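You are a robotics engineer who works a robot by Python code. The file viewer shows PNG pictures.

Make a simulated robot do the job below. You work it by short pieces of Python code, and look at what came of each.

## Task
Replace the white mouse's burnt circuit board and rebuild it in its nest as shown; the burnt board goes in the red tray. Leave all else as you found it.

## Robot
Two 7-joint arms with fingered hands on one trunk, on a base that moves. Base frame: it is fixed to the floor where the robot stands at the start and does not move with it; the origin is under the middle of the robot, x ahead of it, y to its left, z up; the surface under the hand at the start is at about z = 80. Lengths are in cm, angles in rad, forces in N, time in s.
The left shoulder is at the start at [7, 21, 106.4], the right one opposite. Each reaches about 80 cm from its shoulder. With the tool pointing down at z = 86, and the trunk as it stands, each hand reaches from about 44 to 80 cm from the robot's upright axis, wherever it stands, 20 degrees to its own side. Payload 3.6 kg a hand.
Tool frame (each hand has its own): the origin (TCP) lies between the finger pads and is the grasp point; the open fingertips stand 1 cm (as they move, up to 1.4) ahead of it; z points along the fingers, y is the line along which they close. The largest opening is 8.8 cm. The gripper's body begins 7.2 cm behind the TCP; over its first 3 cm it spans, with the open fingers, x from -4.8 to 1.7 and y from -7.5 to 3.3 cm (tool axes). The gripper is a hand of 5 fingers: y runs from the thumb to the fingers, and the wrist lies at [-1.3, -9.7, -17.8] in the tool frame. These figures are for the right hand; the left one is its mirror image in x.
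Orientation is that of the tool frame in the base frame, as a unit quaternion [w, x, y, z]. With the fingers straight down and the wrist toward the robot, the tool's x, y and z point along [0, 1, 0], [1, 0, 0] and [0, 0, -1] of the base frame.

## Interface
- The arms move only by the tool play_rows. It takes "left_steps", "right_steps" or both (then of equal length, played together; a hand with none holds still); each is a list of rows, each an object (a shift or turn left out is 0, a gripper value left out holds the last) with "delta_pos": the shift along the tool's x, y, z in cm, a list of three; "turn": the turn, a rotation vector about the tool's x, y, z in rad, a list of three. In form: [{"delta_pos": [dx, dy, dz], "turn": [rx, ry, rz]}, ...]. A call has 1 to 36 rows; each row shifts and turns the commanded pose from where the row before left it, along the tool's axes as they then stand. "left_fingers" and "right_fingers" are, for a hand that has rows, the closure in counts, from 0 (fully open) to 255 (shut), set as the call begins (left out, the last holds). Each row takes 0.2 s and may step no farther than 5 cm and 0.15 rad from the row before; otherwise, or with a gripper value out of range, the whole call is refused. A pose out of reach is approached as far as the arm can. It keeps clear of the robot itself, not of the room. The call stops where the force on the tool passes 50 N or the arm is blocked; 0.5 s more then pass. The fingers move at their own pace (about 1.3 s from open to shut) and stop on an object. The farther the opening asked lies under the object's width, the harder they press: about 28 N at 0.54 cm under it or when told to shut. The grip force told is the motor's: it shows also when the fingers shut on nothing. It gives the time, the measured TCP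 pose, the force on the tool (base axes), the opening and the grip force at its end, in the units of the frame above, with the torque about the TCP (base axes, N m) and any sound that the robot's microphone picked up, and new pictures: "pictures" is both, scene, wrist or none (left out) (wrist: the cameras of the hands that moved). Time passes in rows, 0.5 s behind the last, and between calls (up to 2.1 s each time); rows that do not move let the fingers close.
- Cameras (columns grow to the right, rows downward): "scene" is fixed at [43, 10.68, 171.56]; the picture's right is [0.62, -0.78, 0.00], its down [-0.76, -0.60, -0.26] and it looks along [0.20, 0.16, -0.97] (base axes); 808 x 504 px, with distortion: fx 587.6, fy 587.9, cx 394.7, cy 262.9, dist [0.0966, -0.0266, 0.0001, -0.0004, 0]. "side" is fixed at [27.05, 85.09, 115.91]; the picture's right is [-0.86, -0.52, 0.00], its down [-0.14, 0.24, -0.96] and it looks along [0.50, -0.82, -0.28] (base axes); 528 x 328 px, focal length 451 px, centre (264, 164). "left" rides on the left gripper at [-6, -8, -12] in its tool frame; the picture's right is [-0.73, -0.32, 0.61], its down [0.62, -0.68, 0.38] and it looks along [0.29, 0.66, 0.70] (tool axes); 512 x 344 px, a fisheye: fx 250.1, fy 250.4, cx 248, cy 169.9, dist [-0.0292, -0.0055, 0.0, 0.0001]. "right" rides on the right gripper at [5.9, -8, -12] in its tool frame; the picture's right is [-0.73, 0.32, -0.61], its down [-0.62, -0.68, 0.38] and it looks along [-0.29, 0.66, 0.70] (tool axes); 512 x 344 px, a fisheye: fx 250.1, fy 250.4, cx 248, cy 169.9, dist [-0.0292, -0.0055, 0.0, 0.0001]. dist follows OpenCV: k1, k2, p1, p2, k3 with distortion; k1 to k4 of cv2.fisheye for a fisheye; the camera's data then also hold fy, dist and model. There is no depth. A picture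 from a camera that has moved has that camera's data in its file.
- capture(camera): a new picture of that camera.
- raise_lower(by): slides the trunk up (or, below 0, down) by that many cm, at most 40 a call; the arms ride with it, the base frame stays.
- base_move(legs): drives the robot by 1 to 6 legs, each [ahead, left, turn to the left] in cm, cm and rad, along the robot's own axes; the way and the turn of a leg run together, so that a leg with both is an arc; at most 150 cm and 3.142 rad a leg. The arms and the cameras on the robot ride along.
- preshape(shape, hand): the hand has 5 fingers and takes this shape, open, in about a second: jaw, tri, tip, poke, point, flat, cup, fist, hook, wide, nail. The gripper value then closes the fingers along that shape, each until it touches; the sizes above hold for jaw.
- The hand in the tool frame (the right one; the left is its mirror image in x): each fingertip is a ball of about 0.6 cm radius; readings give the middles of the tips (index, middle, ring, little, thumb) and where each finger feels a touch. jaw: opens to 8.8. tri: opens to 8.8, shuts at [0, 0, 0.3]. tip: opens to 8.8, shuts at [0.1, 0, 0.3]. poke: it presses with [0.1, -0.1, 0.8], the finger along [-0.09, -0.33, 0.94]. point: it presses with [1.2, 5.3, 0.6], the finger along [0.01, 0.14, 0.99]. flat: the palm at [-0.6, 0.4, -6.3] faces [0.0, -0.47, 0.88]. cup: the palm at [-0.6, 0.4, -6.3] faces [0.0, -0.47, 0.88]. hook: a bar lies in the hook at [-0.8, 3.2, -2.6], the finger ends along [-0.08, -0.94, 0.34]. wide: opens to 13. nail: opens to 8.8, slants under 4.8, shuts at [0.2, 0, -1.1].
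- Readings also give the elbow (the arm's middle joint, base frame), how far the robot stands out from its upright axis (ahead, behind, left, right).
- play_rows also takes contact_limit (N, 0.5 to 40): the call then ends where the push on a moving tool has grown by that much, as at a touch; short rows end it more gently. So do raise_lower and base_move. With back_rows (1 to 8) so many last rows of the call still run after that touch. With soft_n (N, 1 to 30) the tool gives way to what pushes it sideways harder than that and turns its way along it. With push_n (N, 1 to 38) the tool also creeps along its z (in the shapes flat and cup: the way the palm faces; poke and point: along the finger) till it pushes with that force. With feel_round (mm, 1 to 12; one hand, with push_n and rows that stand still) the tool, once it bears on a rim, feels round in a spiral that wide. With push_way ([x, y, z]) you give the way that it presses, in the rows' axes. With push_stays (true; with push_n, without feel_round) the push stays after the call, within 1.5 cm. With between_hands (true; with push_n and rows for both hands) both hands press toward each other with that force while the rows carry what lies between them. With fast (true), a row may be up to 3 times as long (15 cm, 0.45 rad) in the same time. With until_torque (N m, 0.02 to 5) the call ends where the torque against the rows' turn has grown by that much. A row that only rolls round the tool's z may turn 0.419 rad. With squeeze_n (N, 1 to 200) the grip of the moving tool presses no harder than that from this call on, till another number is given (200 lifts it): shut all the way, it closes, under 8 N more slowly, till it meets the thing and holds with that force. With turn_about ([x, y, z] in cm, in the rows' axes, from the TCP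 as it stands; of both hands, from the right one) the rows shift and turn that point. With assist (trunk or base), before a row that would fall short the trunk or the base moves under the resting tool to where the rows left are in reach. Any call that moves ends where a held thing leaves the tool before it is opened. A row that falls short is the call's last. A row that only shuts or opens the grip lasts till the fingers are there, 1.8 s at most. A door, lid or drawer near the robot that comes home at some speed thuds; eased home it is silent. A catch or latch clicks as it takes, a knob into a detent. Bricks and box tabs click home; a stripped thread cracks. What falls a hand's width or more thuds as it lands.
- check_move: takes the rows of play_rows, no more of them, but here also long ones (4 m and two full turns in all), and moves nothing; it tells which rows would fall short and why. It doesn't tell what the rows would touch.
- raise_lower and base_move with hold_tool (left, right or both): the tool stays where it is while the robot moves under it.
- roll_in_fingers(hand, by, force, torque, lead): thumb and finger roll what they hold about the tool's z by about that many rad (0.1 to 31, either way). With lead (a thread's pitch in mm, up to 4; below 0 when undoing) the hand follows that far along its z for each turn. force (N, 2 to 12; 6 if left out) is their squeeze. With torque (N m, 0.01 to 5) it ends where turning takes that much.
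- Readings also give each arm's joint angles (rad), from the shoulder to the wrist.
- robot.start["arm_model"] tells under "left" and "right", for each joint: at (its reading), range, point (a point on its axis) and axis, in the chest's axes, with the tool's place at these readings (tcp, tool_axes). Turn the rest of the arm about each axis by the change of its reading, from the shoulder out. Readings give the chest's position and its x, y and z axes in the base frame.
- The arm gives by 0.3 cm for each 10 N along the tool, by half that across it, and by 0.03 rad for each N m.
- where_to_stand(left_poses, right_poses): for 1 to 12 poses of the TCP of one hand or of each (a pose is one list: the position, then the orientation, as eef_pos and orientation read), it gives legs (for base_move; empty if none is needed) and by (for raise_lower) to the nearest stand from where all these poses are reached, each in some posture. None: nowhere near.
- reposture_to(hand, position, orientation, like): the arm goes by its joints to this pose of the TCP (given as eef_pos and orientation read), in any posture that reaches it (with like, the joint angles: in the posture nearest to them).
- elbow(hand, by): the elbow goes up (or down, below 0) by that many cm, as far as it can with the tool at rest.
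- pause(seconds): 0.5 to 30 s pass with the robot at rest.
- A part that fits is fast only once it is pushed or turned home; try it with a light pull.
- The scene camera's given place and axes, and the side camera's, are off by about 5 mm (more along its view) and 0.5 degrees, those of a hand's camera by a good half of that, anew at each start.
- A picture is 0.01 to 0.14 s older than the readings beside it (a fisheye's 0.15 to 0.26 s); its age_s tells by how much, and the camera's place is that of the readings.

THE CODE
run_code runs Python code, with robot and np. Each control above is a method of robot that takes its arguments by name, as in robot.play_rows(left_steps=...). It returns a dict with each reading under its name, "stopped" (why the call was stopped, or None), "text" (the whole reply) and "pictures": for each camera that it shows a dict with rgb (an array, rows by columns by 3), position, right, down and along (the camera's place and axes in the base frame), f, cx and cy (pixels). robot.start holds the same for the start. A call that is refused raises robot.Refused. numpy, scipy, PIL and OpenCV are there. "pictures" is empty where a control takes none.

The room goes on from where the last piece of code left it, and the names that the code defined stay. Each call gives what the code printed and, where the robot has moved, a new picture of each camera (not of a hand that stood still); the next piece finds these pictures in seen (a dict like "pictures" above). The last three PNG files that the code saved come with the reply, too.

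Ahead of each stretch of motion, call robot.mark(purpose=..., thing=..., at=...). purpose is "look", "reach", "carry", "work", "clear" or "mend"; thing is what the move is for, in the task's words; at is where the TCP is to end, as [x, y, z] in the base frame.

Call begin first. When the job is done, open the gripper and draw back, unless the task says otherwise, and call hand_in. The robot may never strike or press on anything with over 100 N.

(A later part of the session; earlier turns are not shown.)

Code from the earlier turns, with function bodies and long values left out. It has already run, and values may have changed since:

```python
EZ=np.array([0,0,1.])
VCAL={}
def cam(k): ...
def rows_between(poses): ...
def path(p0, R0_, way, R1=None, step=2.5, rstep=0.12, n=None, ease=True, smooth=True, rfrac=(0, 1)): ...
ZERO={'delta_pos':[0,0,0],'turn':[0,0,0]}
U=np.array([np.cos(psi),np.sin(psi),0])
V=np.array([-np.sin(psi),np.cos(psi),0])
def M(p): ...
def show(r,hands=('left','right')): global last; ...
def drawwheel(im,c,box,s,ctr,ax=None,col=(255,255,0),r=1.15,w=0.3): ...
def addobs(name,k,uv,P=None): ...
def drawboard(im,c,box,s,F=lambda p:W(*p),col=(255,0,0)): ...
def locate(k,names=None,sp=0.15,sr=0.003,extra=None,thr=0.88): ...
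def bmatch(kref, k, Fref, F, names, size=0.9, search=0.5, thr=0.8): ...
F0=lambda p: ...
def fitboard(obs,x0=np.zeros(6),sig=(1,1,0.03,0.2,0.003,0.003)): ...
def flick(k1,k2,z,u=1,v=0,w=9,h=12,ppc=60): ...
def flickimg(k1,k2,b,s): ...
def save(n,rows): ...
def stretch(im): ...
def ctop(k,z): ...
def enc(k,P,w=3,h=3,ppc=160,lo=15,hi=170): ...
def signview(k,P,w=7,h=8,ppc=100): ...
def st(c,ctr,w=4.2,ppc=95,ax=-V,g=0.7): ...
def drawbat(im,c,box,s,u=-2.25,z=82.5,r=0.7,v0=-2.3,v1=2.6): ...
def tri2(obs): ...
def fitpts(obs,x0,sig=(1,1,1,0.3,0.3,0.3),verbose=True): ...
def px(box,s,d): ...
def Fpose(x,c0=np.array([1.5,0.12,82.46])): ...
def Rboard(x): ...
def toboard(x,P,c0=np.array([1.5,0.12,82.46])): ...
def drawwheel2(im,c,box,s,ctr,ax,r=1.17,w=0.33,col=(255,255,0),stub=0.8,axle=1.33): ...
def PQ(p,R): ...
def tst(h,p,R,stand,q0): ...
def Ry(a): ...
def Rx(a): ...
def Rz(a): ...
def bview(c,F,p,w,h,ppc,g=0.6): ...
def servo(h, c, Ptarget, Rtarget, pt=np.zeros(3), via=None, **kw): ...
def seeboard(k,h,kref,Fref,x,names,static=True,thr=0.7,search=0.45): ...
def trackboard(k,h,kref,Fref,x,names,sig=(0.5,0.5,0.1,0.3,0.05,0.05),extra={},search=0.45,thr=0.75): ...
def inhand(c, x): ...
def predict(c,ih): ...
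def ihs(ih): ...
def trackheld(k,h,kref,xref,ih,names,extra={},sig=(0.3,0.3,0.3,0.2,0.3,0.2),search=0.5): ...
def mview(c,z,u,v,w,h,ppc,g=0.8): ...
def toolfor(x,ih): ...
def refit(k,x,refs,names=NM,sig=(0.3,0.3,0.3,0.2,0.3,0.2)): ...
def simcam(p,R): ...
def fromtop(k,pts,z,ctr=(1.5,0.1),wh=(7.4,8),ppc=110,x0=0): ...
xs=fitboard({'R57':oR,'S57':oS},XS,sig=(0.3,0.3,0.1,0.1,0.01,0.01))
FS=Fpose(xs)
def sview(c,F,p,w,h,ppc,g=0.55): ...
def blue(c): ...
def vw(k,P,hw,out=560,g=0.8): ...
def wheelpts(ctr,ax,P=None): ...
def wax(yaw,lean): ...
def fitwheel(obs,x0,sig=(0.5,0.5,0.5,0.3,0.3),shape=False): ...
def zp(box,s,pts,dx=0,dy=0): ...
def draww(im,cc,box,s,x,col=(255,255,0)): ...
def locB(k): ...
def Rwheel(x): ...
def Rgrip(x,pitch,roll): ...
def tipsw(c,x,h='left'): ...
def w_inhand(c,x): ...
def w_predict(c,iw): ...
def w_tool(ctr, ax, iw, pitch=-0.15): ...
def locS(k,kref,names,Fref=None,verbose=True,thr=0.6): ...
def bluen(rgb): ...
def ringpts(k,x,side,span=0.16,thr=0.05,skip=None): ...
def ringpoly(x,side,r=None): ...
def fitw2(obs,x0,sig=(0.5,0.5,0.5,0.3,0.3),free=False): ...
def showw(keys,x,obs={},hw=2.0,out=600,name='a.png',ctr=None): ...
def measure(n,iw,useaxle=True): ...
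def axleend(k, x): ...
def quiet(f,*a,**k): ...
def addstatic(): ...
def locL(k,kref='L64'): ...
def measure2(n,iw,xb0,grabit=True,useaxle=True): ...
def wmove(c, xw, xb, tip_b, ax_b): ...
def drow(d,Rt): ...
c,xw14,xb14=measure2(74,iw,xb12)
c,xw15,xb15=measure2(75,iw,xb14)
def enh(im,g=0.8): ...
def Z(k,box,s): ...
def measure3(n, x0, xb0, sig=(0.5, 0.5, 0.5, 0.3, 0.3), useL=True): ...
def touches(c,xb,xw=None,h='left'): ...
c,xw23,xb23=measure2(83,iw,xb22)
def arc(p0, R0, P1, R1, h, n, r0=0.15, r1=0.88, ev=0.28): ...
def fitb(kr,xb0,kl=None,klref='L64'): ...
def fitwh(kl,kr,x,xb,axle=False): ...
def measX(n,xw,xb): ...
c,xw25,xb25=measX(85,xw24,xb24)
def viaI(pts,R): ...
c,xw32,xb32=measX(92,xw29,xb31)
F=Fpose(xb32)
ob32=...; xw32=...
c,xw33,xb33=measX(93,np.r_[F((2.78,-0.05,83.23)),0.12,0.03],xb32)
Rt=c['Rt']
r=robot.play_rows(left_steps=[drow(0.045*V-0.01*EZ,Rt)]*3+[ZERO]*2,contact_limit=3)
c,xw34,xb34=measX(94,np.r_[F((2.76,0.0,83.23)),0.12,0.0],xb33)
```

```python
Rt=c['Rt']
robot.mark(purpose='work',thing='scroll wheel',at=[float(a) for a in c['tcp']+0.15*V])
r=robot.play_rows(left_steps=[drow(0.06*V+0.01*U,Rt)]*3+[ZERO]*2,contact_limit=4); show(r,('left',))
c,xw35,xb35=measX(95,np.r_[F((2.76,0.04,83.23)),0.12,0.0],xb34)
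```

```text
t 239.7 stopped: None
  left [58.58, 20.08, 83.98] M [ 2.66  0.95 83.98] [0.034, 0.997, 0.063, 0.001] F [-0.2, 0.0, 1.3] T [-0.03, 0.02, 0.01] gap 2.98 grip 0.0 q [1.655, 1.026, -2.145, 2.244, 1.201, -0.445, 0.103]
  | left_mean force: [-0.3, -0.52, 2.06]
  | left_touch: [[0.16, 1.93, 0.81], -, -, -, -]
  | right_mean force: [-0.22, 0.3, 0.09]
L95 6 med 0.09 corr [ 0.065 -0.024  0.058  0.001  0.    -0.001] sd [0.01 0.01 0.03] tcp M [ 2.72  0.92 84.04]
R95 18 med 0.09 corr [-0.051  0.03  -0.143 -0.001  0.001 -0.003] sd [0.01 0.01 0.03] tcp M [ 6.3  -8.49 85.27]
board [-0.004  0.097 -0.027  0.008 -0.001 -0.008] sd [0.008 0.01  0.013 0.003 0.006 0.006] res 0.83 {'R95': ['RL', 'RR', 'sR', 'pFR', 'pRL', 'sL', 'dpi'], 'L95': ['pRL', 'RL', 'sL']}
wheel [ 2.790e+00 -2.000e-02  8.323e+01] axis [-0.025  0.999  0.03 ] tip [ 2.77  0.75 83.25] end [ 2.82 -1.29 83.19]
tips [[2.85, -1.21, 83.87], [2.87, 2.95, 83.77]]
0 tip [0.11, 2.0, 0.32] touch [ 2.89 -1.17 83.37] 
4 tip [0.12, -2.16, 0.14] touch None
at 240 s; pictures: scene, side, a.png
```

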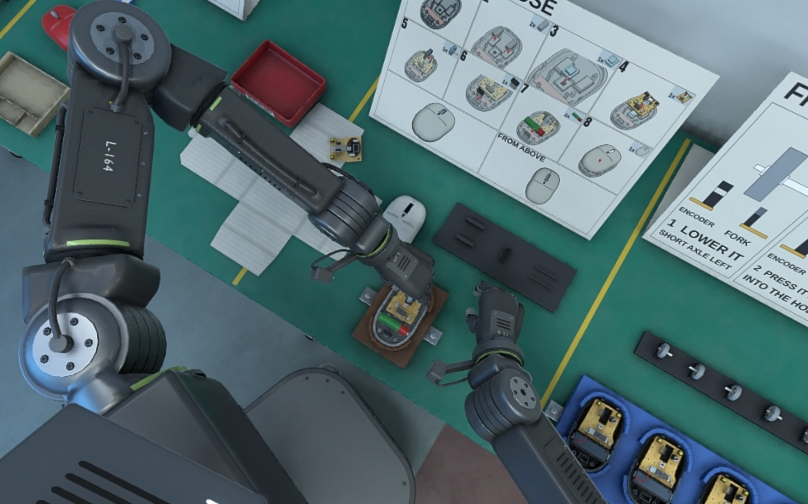

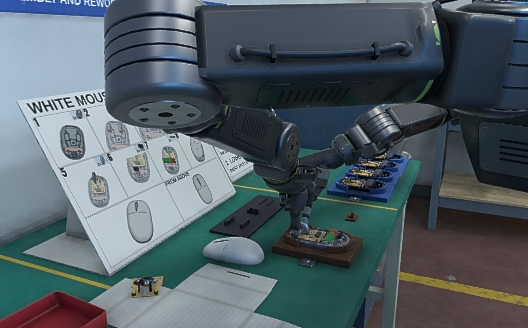

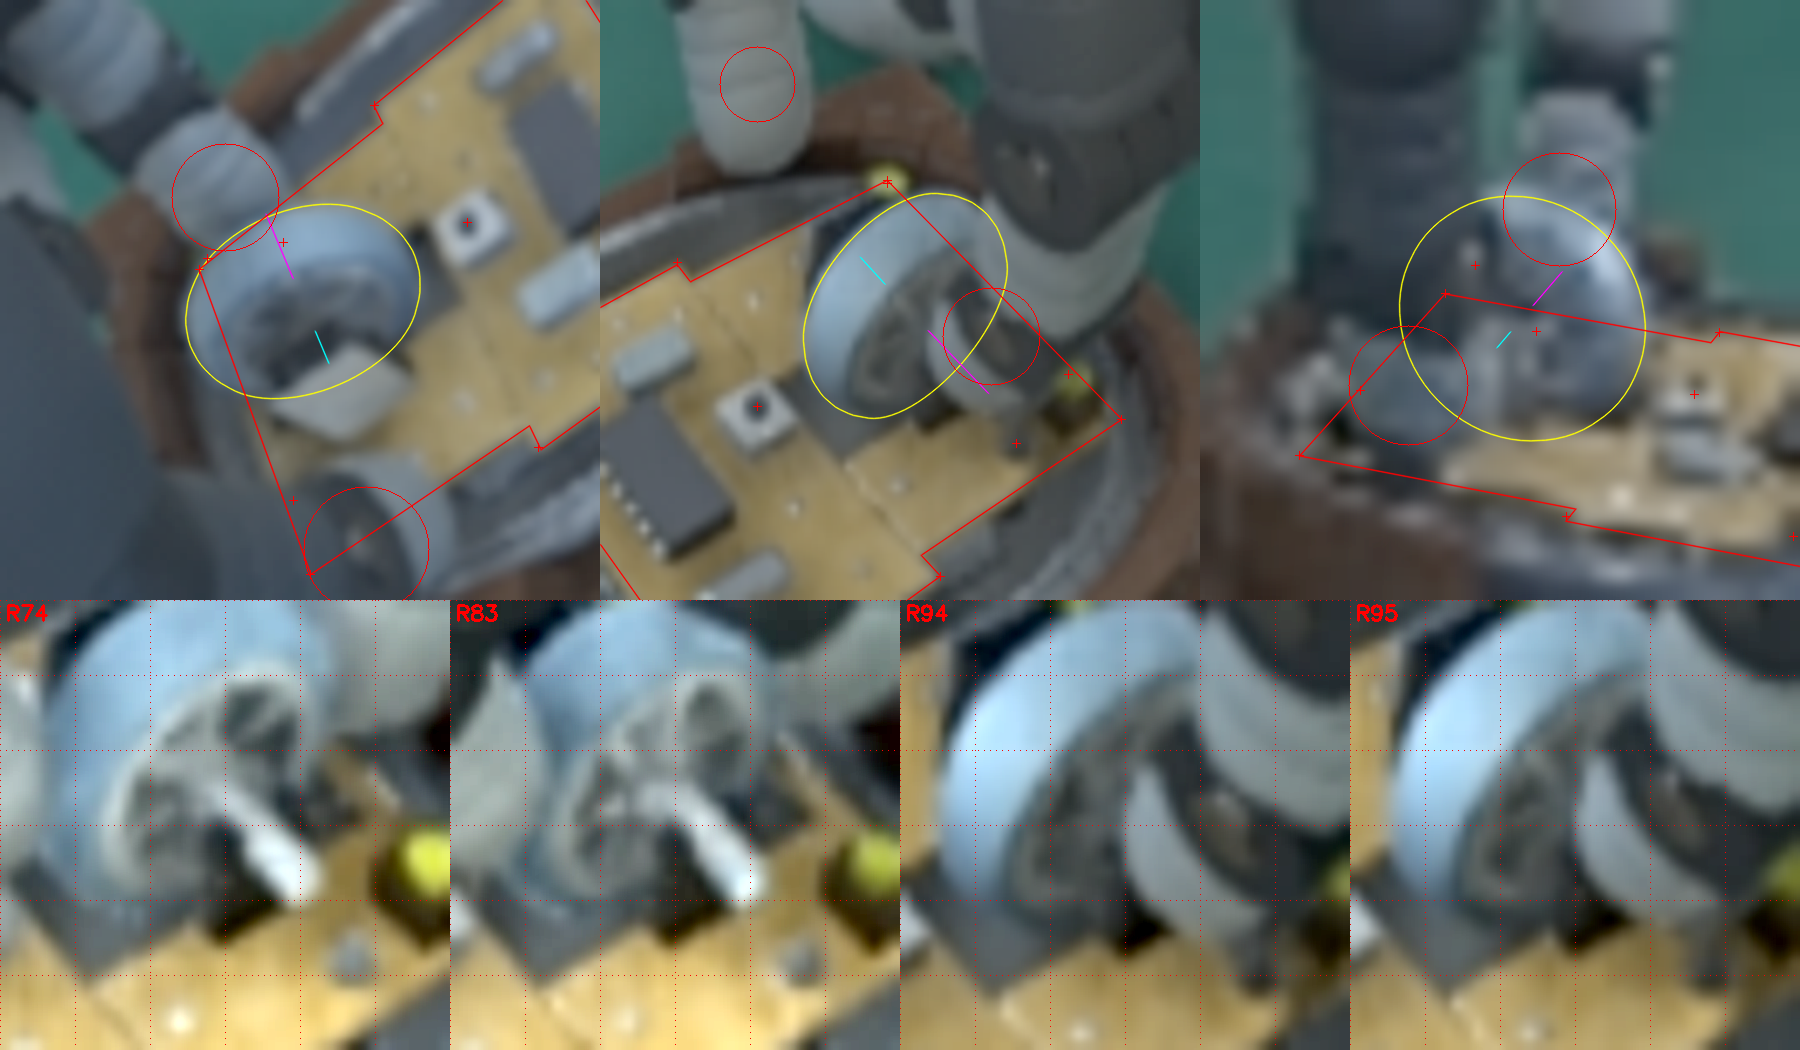

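```python
F=Fpose(xb35); ti=np.array([0.05,1.97,0.33]); R1=c['Rt']
print(toboard(xb35,c['tcp']+R1@ti).round(2))
ps=path(c['tcp'],R1,viaI([(2.79,-1.17,84.35),(2.78,-2.0,84.25),(2.78,-2.05,83.86)],R1),R1,n=6)
robot.mark(purpose='reach',thing='scroll wheel',at=[float(a) for a in ps[-1][0]])
r=robot.play_rows(left_steps=rows_between(ps)); show(r,('left',))
c,xw36,xb36=measX(96,xw35,xb35)
```

```text
[ 2.79 -1.18 83.86]
t 241.3 stopped: None
  left [58.68, 19.4, 84.1] M [ 2.68  0.26 84.1 ] [0.033, 0.997, 0.063, 0.001] F [-0.3, 0.2, -1.0] T [0.01, -0.02, 0.01] gap 3.05 grip 0.0 q [1.642, 1.004, -2.129, 2.236, 1.183, -0.452, 0.133]
L96 5 med 0.16 corr [ 0.098  0.008 -0.03   0.    -0.001  0.   ] sd [0.01 0.01 0.03] tcp M [ 2.78  0.26 84.07]
R96 20 med 0.12 corr [-0.042  0.035 -0.154 -0.001  0.001 -0.003] sd [0.01 0.01 0.03] tcp M [ 6.32 -8.48 85.26]
board [-0.005  0.09  -0.029  0.005 -0.001 -0.015] sd [0.008 0.011 0.013 0.004 0.006 0.007] res 0.5 {'R96': ['RL', 'RR', 'sR', 'pRL', 'sL', 'dpi'], 'L96': ['pRL', 'RL', 'sL']}
wheel [ 2.810e+00 -4.000e-02  8.317e+01] axis [ 0.022  0.999 -0.038] tip [ 2.83  0.73 83.15] end [ 2.79 -1.31 83.22]
tips [[2.84, -1.9, 83.94], [2.92, 2.31, 83.8]]
0 tip [0.03, 2.05, 0.27] touch None 
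4 tip [0.12, -2.16, 0.14] touch None
at 241 s; pictures: scene, left, side, a.png
```

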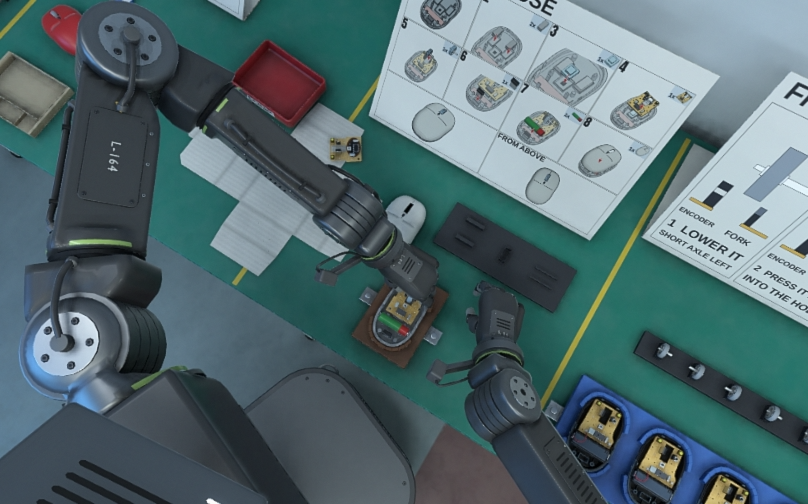

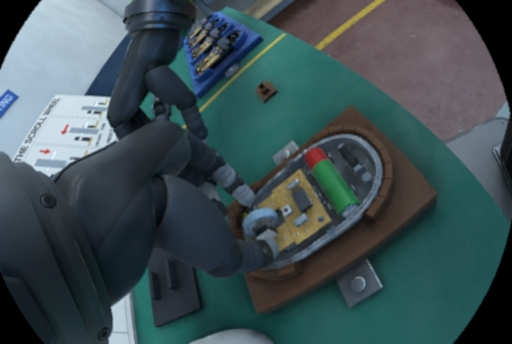

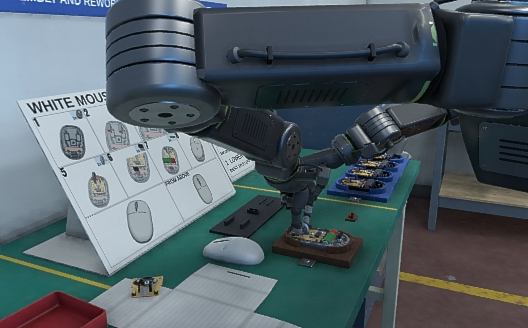

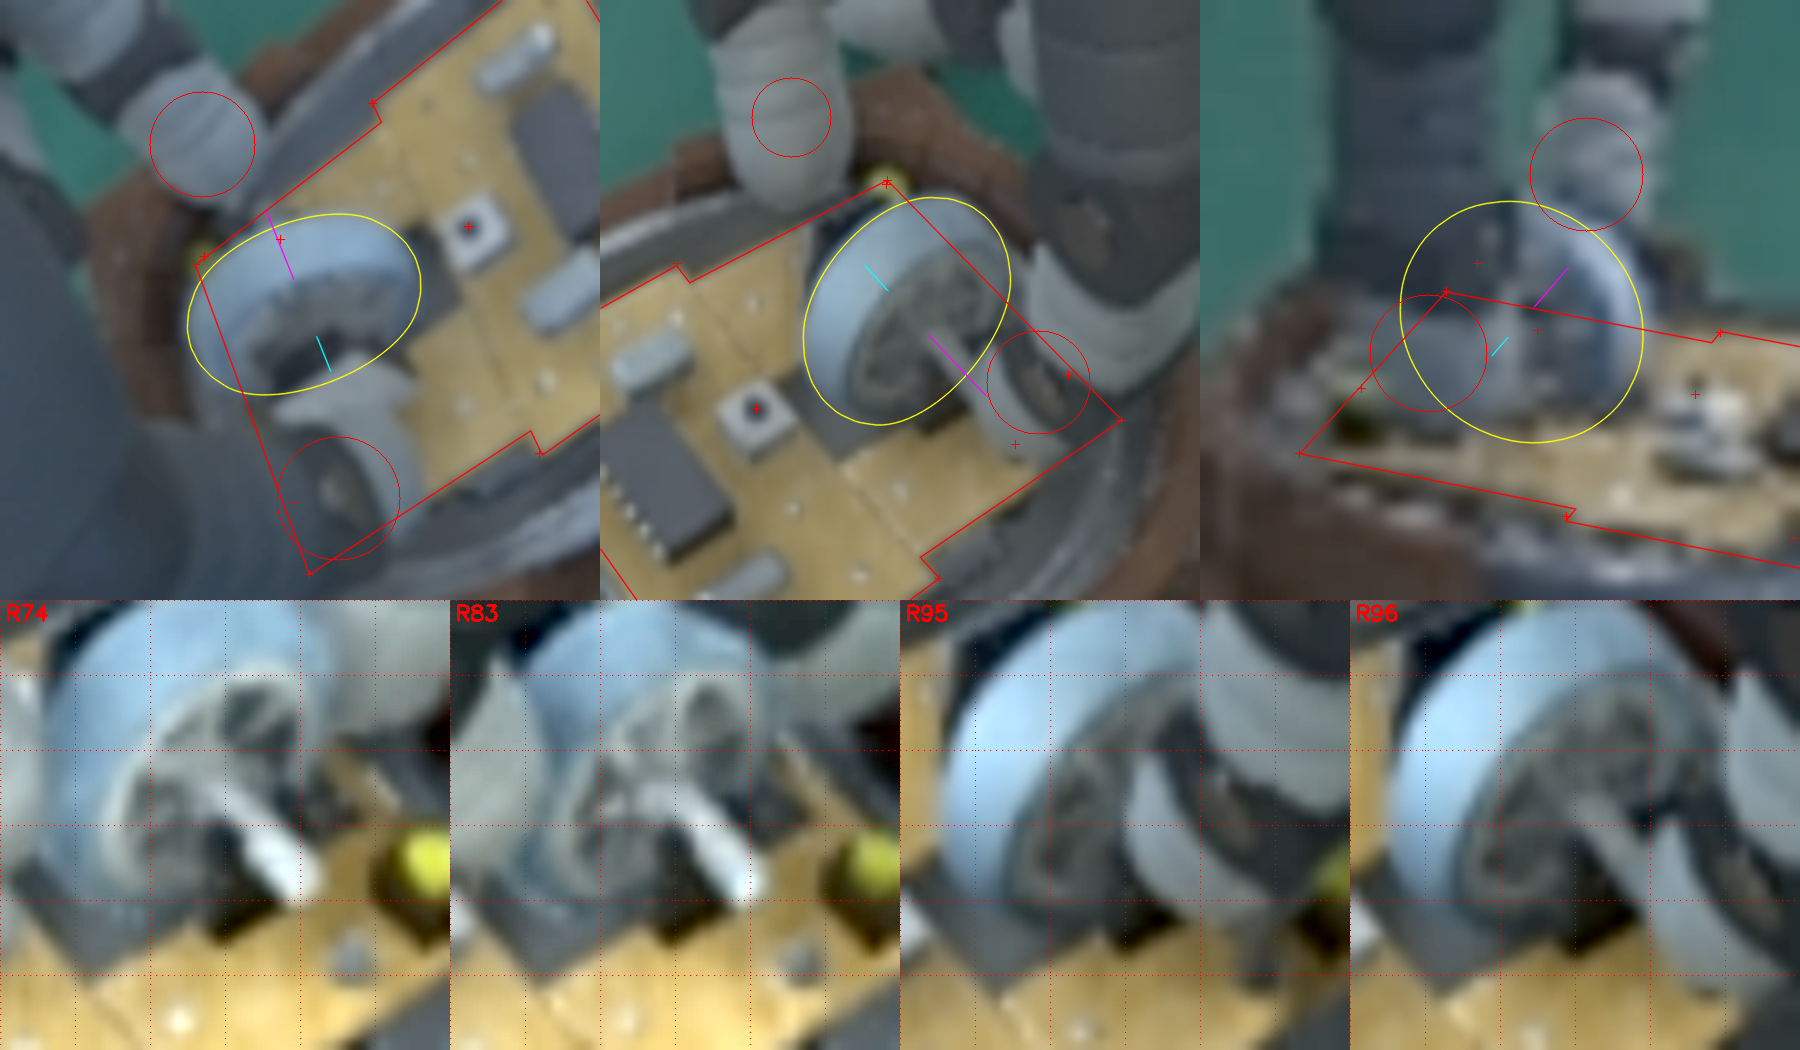

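```python
Rt=c['Rt']
robot.mark(purpose='work',thing='scroll wheel',at=[float(a) for a in c['tcp']+0.35*V-0.3*EZ])
rows=[drow(-0.04*U-0.13*EZ,Rt),drow(0.03*V-0.12*EZ,Rt)]+[drow(0.07*V-0.005*EZ,Rt)]*4+[drow(0.05*V-0.04*EZ,Rt)]*3+[ZERO]*2
r=robot.play_rows(left_steps=rows,contact_limit=5); show(r,('left',))
c,xw37,xb37=measX(97,np.r_[F((2.79,0.07,83.22)),0.12,0.0],xb36)
```

```text
t 243.8 stopped: None
  left [58.67, 19.65, 83.77] M [ 2.7   0.51 83.77] [0.034, 0.997, 0.063, 0.001] F [0.6, -1.1, 0.7] T [-0.02, 0.02, 0.01] gap 2.83 grip 0.2 q [1.635, 1.014, -2.133, 2.236, 1.18, -0.447, 0.122]
  | left_mean force: [0.03, -1.68, 0.73]
  | left_touch: [[-0.07, 1.68, 0.48], -, -, -, -]
  | right_mean force: [-0.23, 0.21, -0.17]
L97 6 med 0.16 corr [ 0.036  0.045 -0.083  0.001 -0.001 -0.001] sd [0.01 0.01 0.03] tcp M [ 2.74  0.55 83.69]
R97 18 med 0.09 corr [-0.051  0.04  -0.148 -0.001  0.001 -0.003] sd [0.01 0.01 0.03] tcp M [ 6.31 -8.49 85.27]
board [-0.027  0.093 -0.023  0.008 -0.002 -0.014] sd [0.008 0.011 0.013 0.004 0.006 0.006] res 0.62 {'R97': ['RL', 'RR', 'sR', 'pRL', 'sL', 'dpi'], 'L97': ['pRL', 'RL', 'sL']}
wheel [2.79e+00 3.00e-02 8.32e+01] axis [ 0.033  0.999 -0.02 ] tip [ 2.81  0.8  83.18] end [ 2.75 -1.24 83.22]
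tips [[2.78, -1.66, 83.39], [2.91, 2.59, 83.41]]
0 tip [0.0, 2.08, 0.44] touch [ 2.71 -1.26 83.32] 
4 tip [0.12, -2.16, 0.14] touch None
at 244 s; pictures: scene, side, a.png
```

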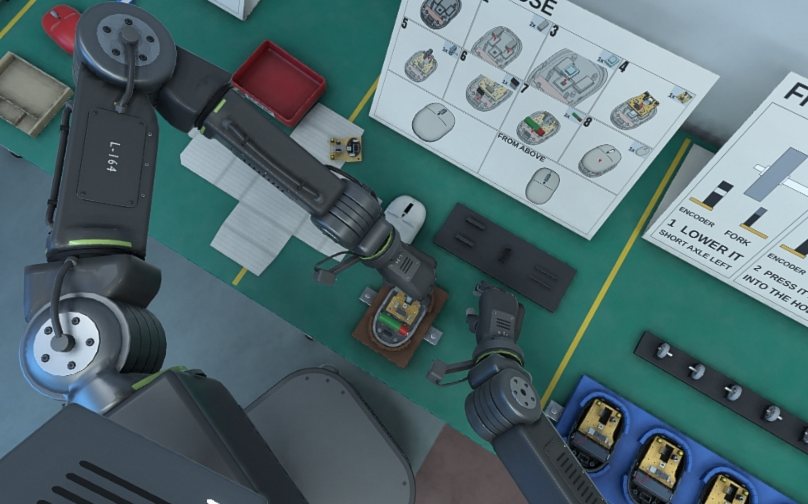

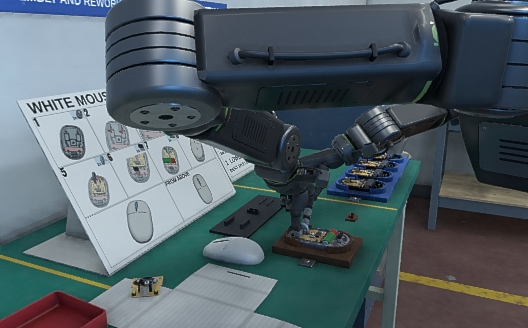

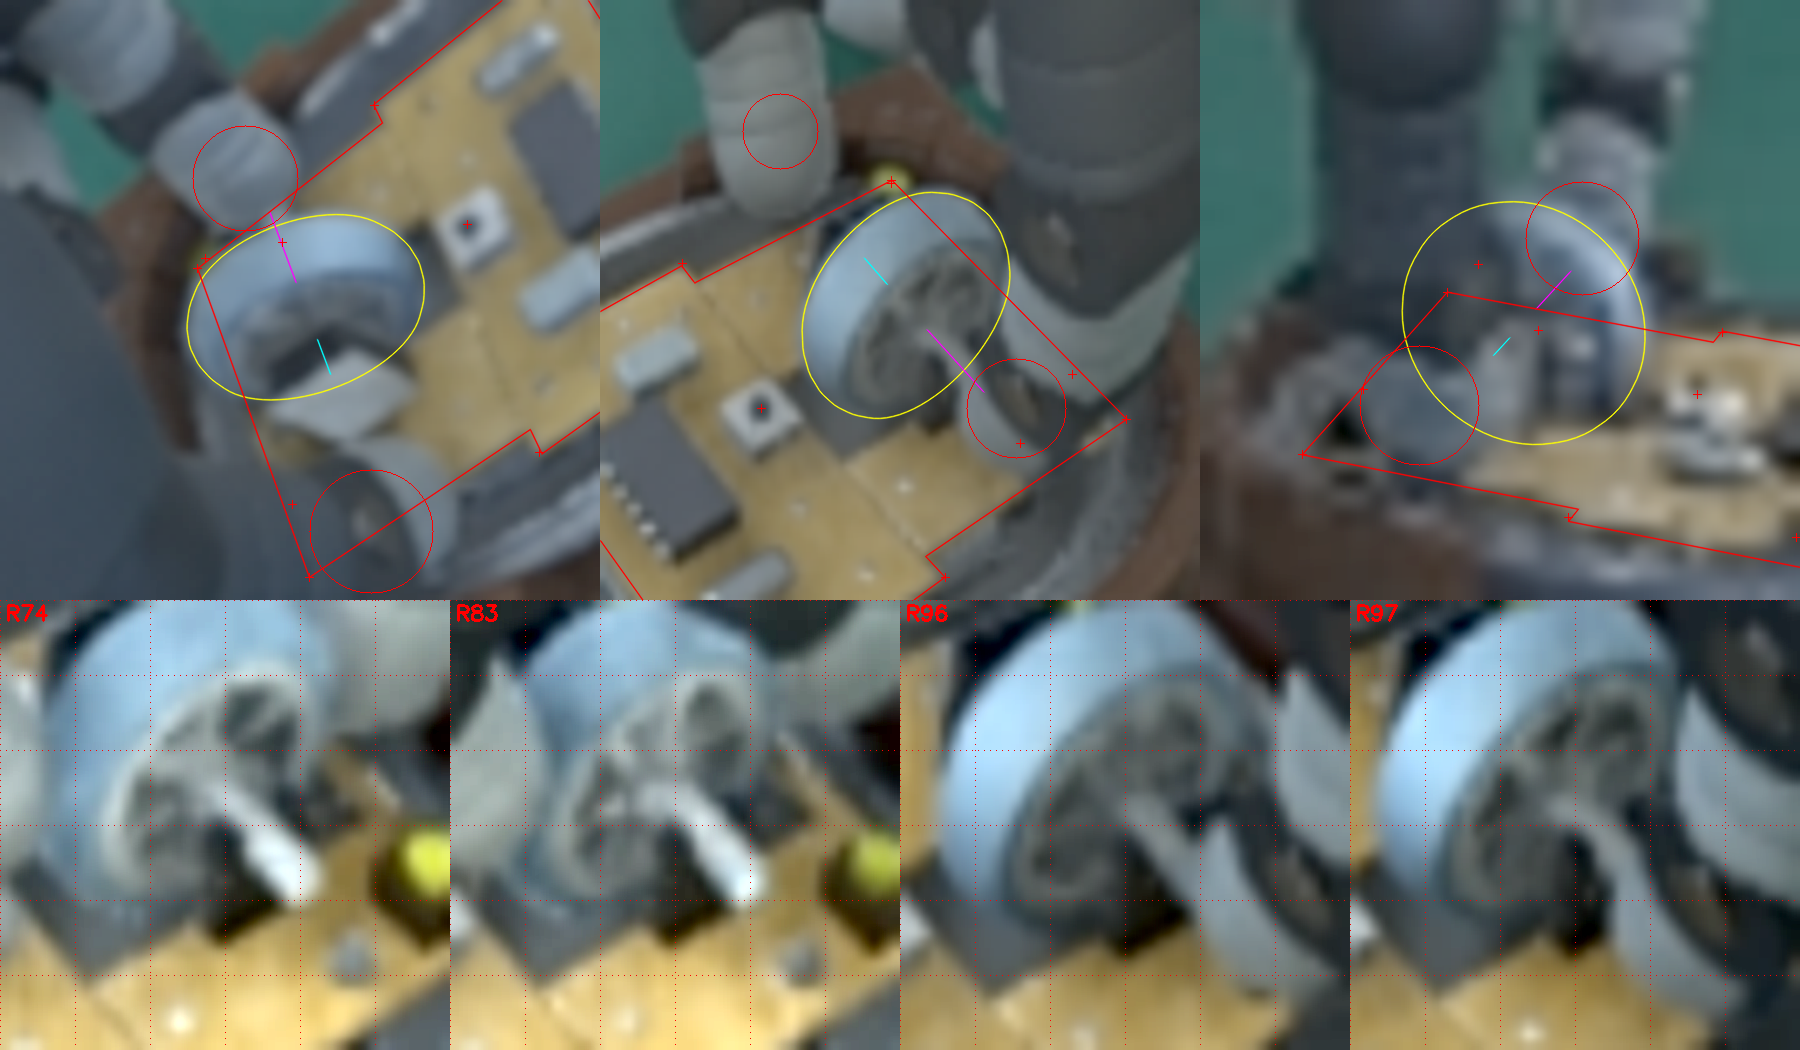

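```python
Rt=c['Rt']
robot.mark(purpose='work',thing='scroll wheel',at=[float(a) for a in c['tcp']+0.35*V])
rows=[drow(-0.16*V,Rt),drow(-0.02*V+0.24*EZ,Rt)]+[drow(0.1*V,Rt)]*2+[drow(0.07*V-0.03*EZ,Rt)]*6+[ZERO]*2
r=robot.play_rows(left_steps=rows,contact_limit=9); show(r,('left',))
c,xw38,xb38=measX(98,np.r_[F((2.79,0.09,83.22)),0.12,0.0],xb37)
```

```text
t 246.8 stopped: None
  left [58.64, 20.02, 83.95] M [ 2.72  0.88 83.95] [0.035, 0.997, 0.064, 0.002] F [0.6, -2.8, 5.0] T [-0.07, -0.02, 0.03] gap 2.82 grip 0.1 q [1.644, 1.03, -2.14, 2.243, 1.196, -0.442, 0.099]
  | left_mean force: [0.58, -3.35, 3.82]
  | left_touch: [[-0.04, 1.89, 0.7], -, -, -, -]
  | right_mean force: [0.25, -0.01, -0.3]
L98 6 med 0.30 corr [ 0.034  0.032 -0.074  0.001 -0.    -0.003] sd [0.01 0.01 0.03] tcp M [ 2.75  0.91 83.88]
R98 19 med 0.12 corr [-0.052  0.1   -0.065 -0.001  0.001 -0.003] sd [0.01 0.01 0.03] tcp M [ 6.29 -8.52 85.28]
board [-0.044  0.112 -0.028  0.01   0.001 -0.004] sd [0.008 0.01  0.012 0.003 0.006 0.006] res 0.62 {'R98': ['RL', 'RR', 'sR', 'pFR', 'pRL', 'sL', 'dpi'], 'L98': ['pRL', 'RL', 'sL']}
wheel [2.760e+00 1.000e-02 8.324e+01] axis [ 0.04   0.999 -0.026] tip [ 2.79  0.78 83.22] end [ 2.71 -1.25 83.27]
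tips [[2.8, -1.32, 83.6], [2.94, 2.93, 83.61]]
0 tip [0.0, 2.08, 0.44] touch [ 2.76 -1.15 83.33] 
4 tip [0.12, -2.16, 0.14] touch None
at 247 s; pictures: scene, left, side, a.png
```

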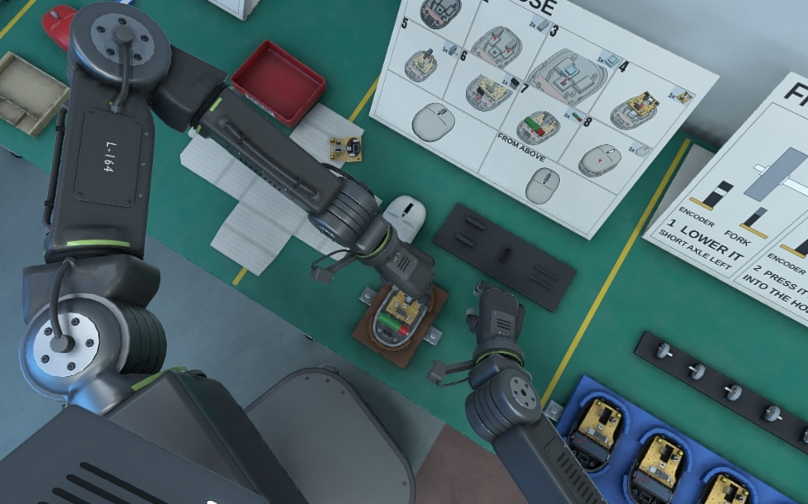

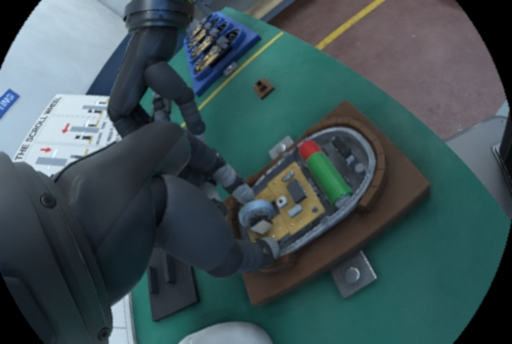

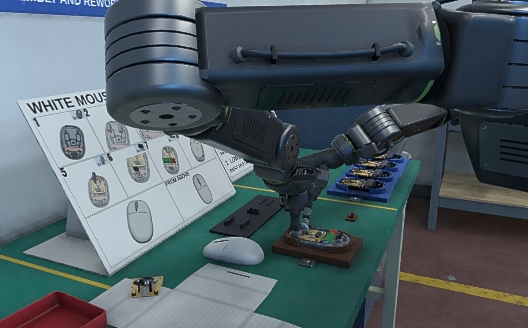

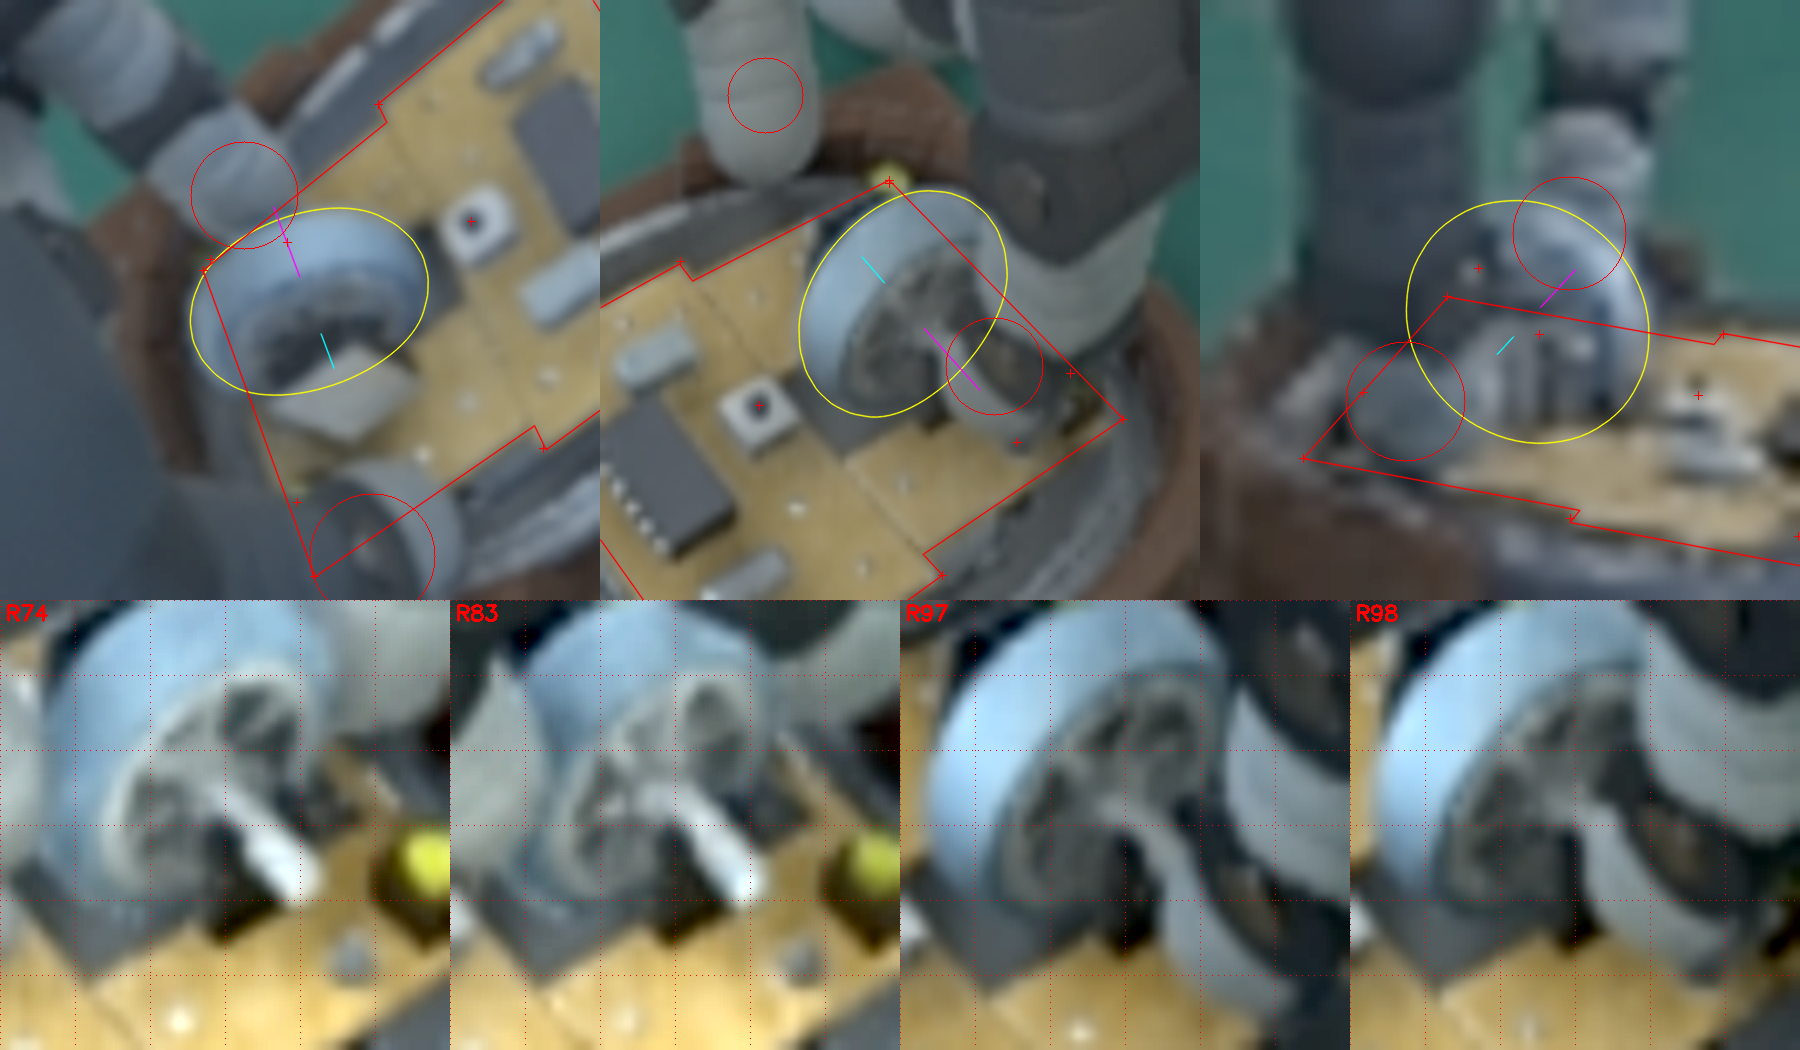

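```python
ims=[]
for k in ('L16','L17','L34','R15'):
    if k not in VCAL: 
        try: locate(k)
        except Exception as e: print(k,e)
    print(k,'cam',M(cam(k)['position']).round(1),VCAL.get(k,np.zeros(6)).round(2))
    o=bmatch('R63',k,FS,FS,['bR','bL','RL','RR','sR','sL','pFR','pRL','dpi'],thr=0.6,size=0.8,search=0.35)
    xk=fitboard({k:o},xs,sig=(0.3,0.3,0.01,0.05,0.003,0.003))
    x=np.r_[Fpose(xk)((2.79,0.1,83.21)),0.12,0.0]
    for it in range(4):
        obs={k:dict(ringR=ringpts(k,x,-1))}
        if it: obs[k]['axle']=axleend(k,x)
        x0=x.copy(); x0[2]=Fpose(xk)((2.79,0.1,83.21))[2]; x0[3:]=(0.12,0)
        x=quiet(fitw2,obs,x0,sig=(0.3,0.3,0.01,0.02,0.01))
    print('   wheel',toboard(xk,x[:3]).round(2),len(obs[k]['ringR']))
    ims.append(bview(cam(k),Fpose(xk),(2.8,-0.5,83.21),3,3,140,0.8))
ims2=[]
for k,xk in (('R74',xb14),('R83',xb23),('R85',xb25),('R75',xb15)):
    ims2.append(bview(cam(k),Fpose(xk),(2.8,-0.5,83.21),3,3,140,0.8))
save('a.png',[ims,ims2])
```

```text
L16 cam [-5.1 -5.9 98.1] [ 0.06 -0.11 -0.09 -0.    0.01 -0.01]
board [-0.006 -0.024 -0.005  0.002 -0.003  0.001] sd [0.01  0.01  0.01  0.004 0.003 0.003] res 0.59 {'L16': ['bR', 'RL', 'RR', 'pFR', 'pRL', 'dpi']}
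   wheel [ 2.79  0.15 83.21] 21
L17 cam [-5.1 -6.  98.1] [ 0.08 -0.02 -0.1   0.    0.    0.  ]
board [-0.01   0.019 -0.006  0.003 -0.003  0.001] sd [0.01  0.01  0.01  0.004 0.003 0.003] res 0.99 {'L17': ['bR', 'RL', 'RR', 'pFR', 'pRL', 'dpi']}
   wheel [ 2.83  0.15 83.21] 21
L34 cam [-4.3 -5.1 96. ] [ 0.05 -0.06 -0.1  -0.   -0.    0.  ]
board [-0.004  0.047 -0.007  0.003 -0.003  0.002] sd [0.009 0.008 0.01  0.004 0.003 0.003] res 0.7 {'L34': ['bR', 'RL', 'sR', 'sL', 'pFR', 'pRL', 'dpi']}
   wheel [ 2.81  0.13 83.21] 22
R15 cam [-13.8 -14.5  91.2] [-0.04  0.01  0.01 -0.   -0.    0.  ]
board [ 0.132  0.104 -0.007  0.052 -0.003 -0.001] sd [0.031 0.033 0.01  0.005 0.003 0.003] res 0.56 {'R15': ['bL', 'RL', 'RR', 'sL']}
   wheel [2.800e+00 8.000e-02 8.321e+01] 18
at 247 s; pictures: a.png
```

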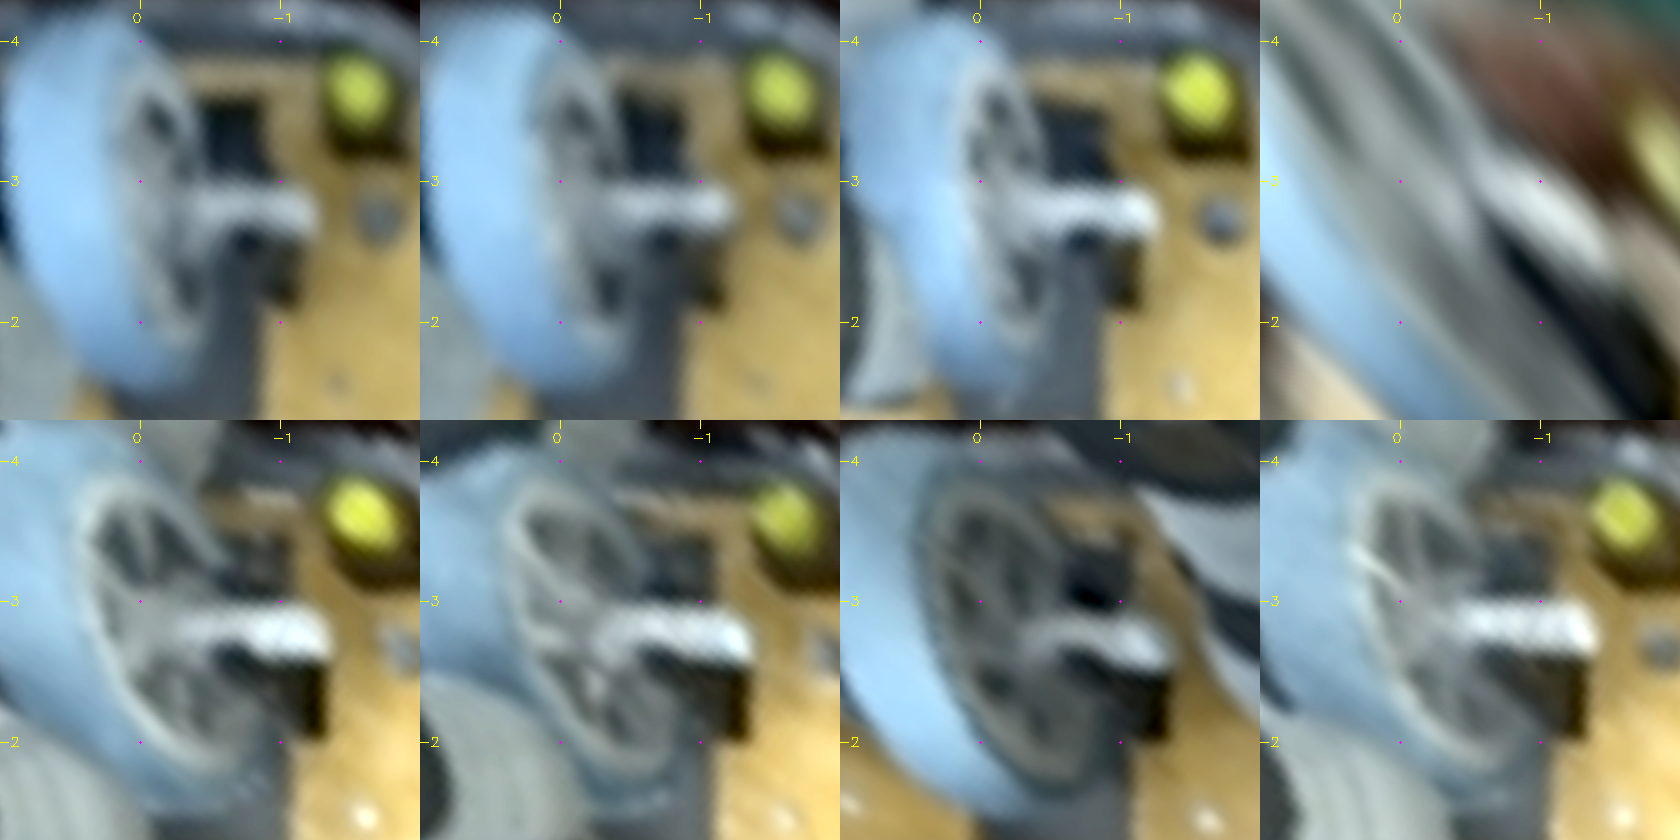

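```python
F=Fpose(xb38); ti=np.array([0.02,2.03,0.33]); R1=c['Rt']
print(toboard(xb38,c['tcp']+R1@ti).round(2))
p0=c['tcp']-0.11*EZ+0.08*V   # where the arm is commanded to, under this load
ps=path(p0,R1,viaI([(2.78,-1.3,84.2),(2.76,-2.05,84.1),(2.76,-2.05,83.47)],R1),R1,n=7)
robot.mark(purpose='mend',thing='scroll wheel',at=[float(a) for a in ps[-1][0]])
r=robot.play_rows(left_steps=rows_between(ps)); show(r,('left',))
c,xw39,xb39=measX(99,xw38,xb38); print(toboard(xb39,c['tcp']+c['Rt']@ti).round(2))
```

```text
[ 2.82 -1.26 83.71]
t 248.7 stopped: None
  left [58.68, 19.33, 83.59] M [ 2.67  0.19 83.59] [0.032, 0.997, 0.064, 0.001] F [0.2, -0.2, -0.3] T [0.0, -0.03, 0.0] gap 2.75 grip 0.0 q [1.621, 1.002, -2.121, 2.232, 1.164, -0.452, 0.14]
L99 6 med 0.23 corr [-0.005  0.064  0.043  0.001  0.001 -0.002] sd [0.01 0.01 0.03] tcp M [ 2.67  0.26 83.63]
R99 18 med 0.11 corr [-0.054 -0.012 -0.119 -0.001  0.001 -0.002] sd [0.01 0.01 0.03] tcp M [ 6.32 -8.47 85.27]
board [-0.027  0.096 -0.032  0.016 -0.001 -0.006] sd [0.009 0.012 0.015 0.004 0.006 0.007] res 0.58 {'R99': ['RL', 'RR', 'sR', 'pRL', 'sL', 'dpi'], 'L99': ['pRL', 'RL']}
wheel [ 2.760e+00 -1.000e-02  8.323e+01] axis [ 0.042  0.999 -0.015] tip [ 2.8   0.76 83.22] end [ 2.71 -1.28 83.25]
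tips [[2.77, -1.85, 83.41], [2.85, 2.29, 83.38]]
0 tip [0.08, 1.97, 0.37] touch None 
4 tip [0.12, -2.16, 0.14] touch None 
[ 2.71 -1.91 83.45]
at 249 s; pictures: scene, left, side, a.png
```

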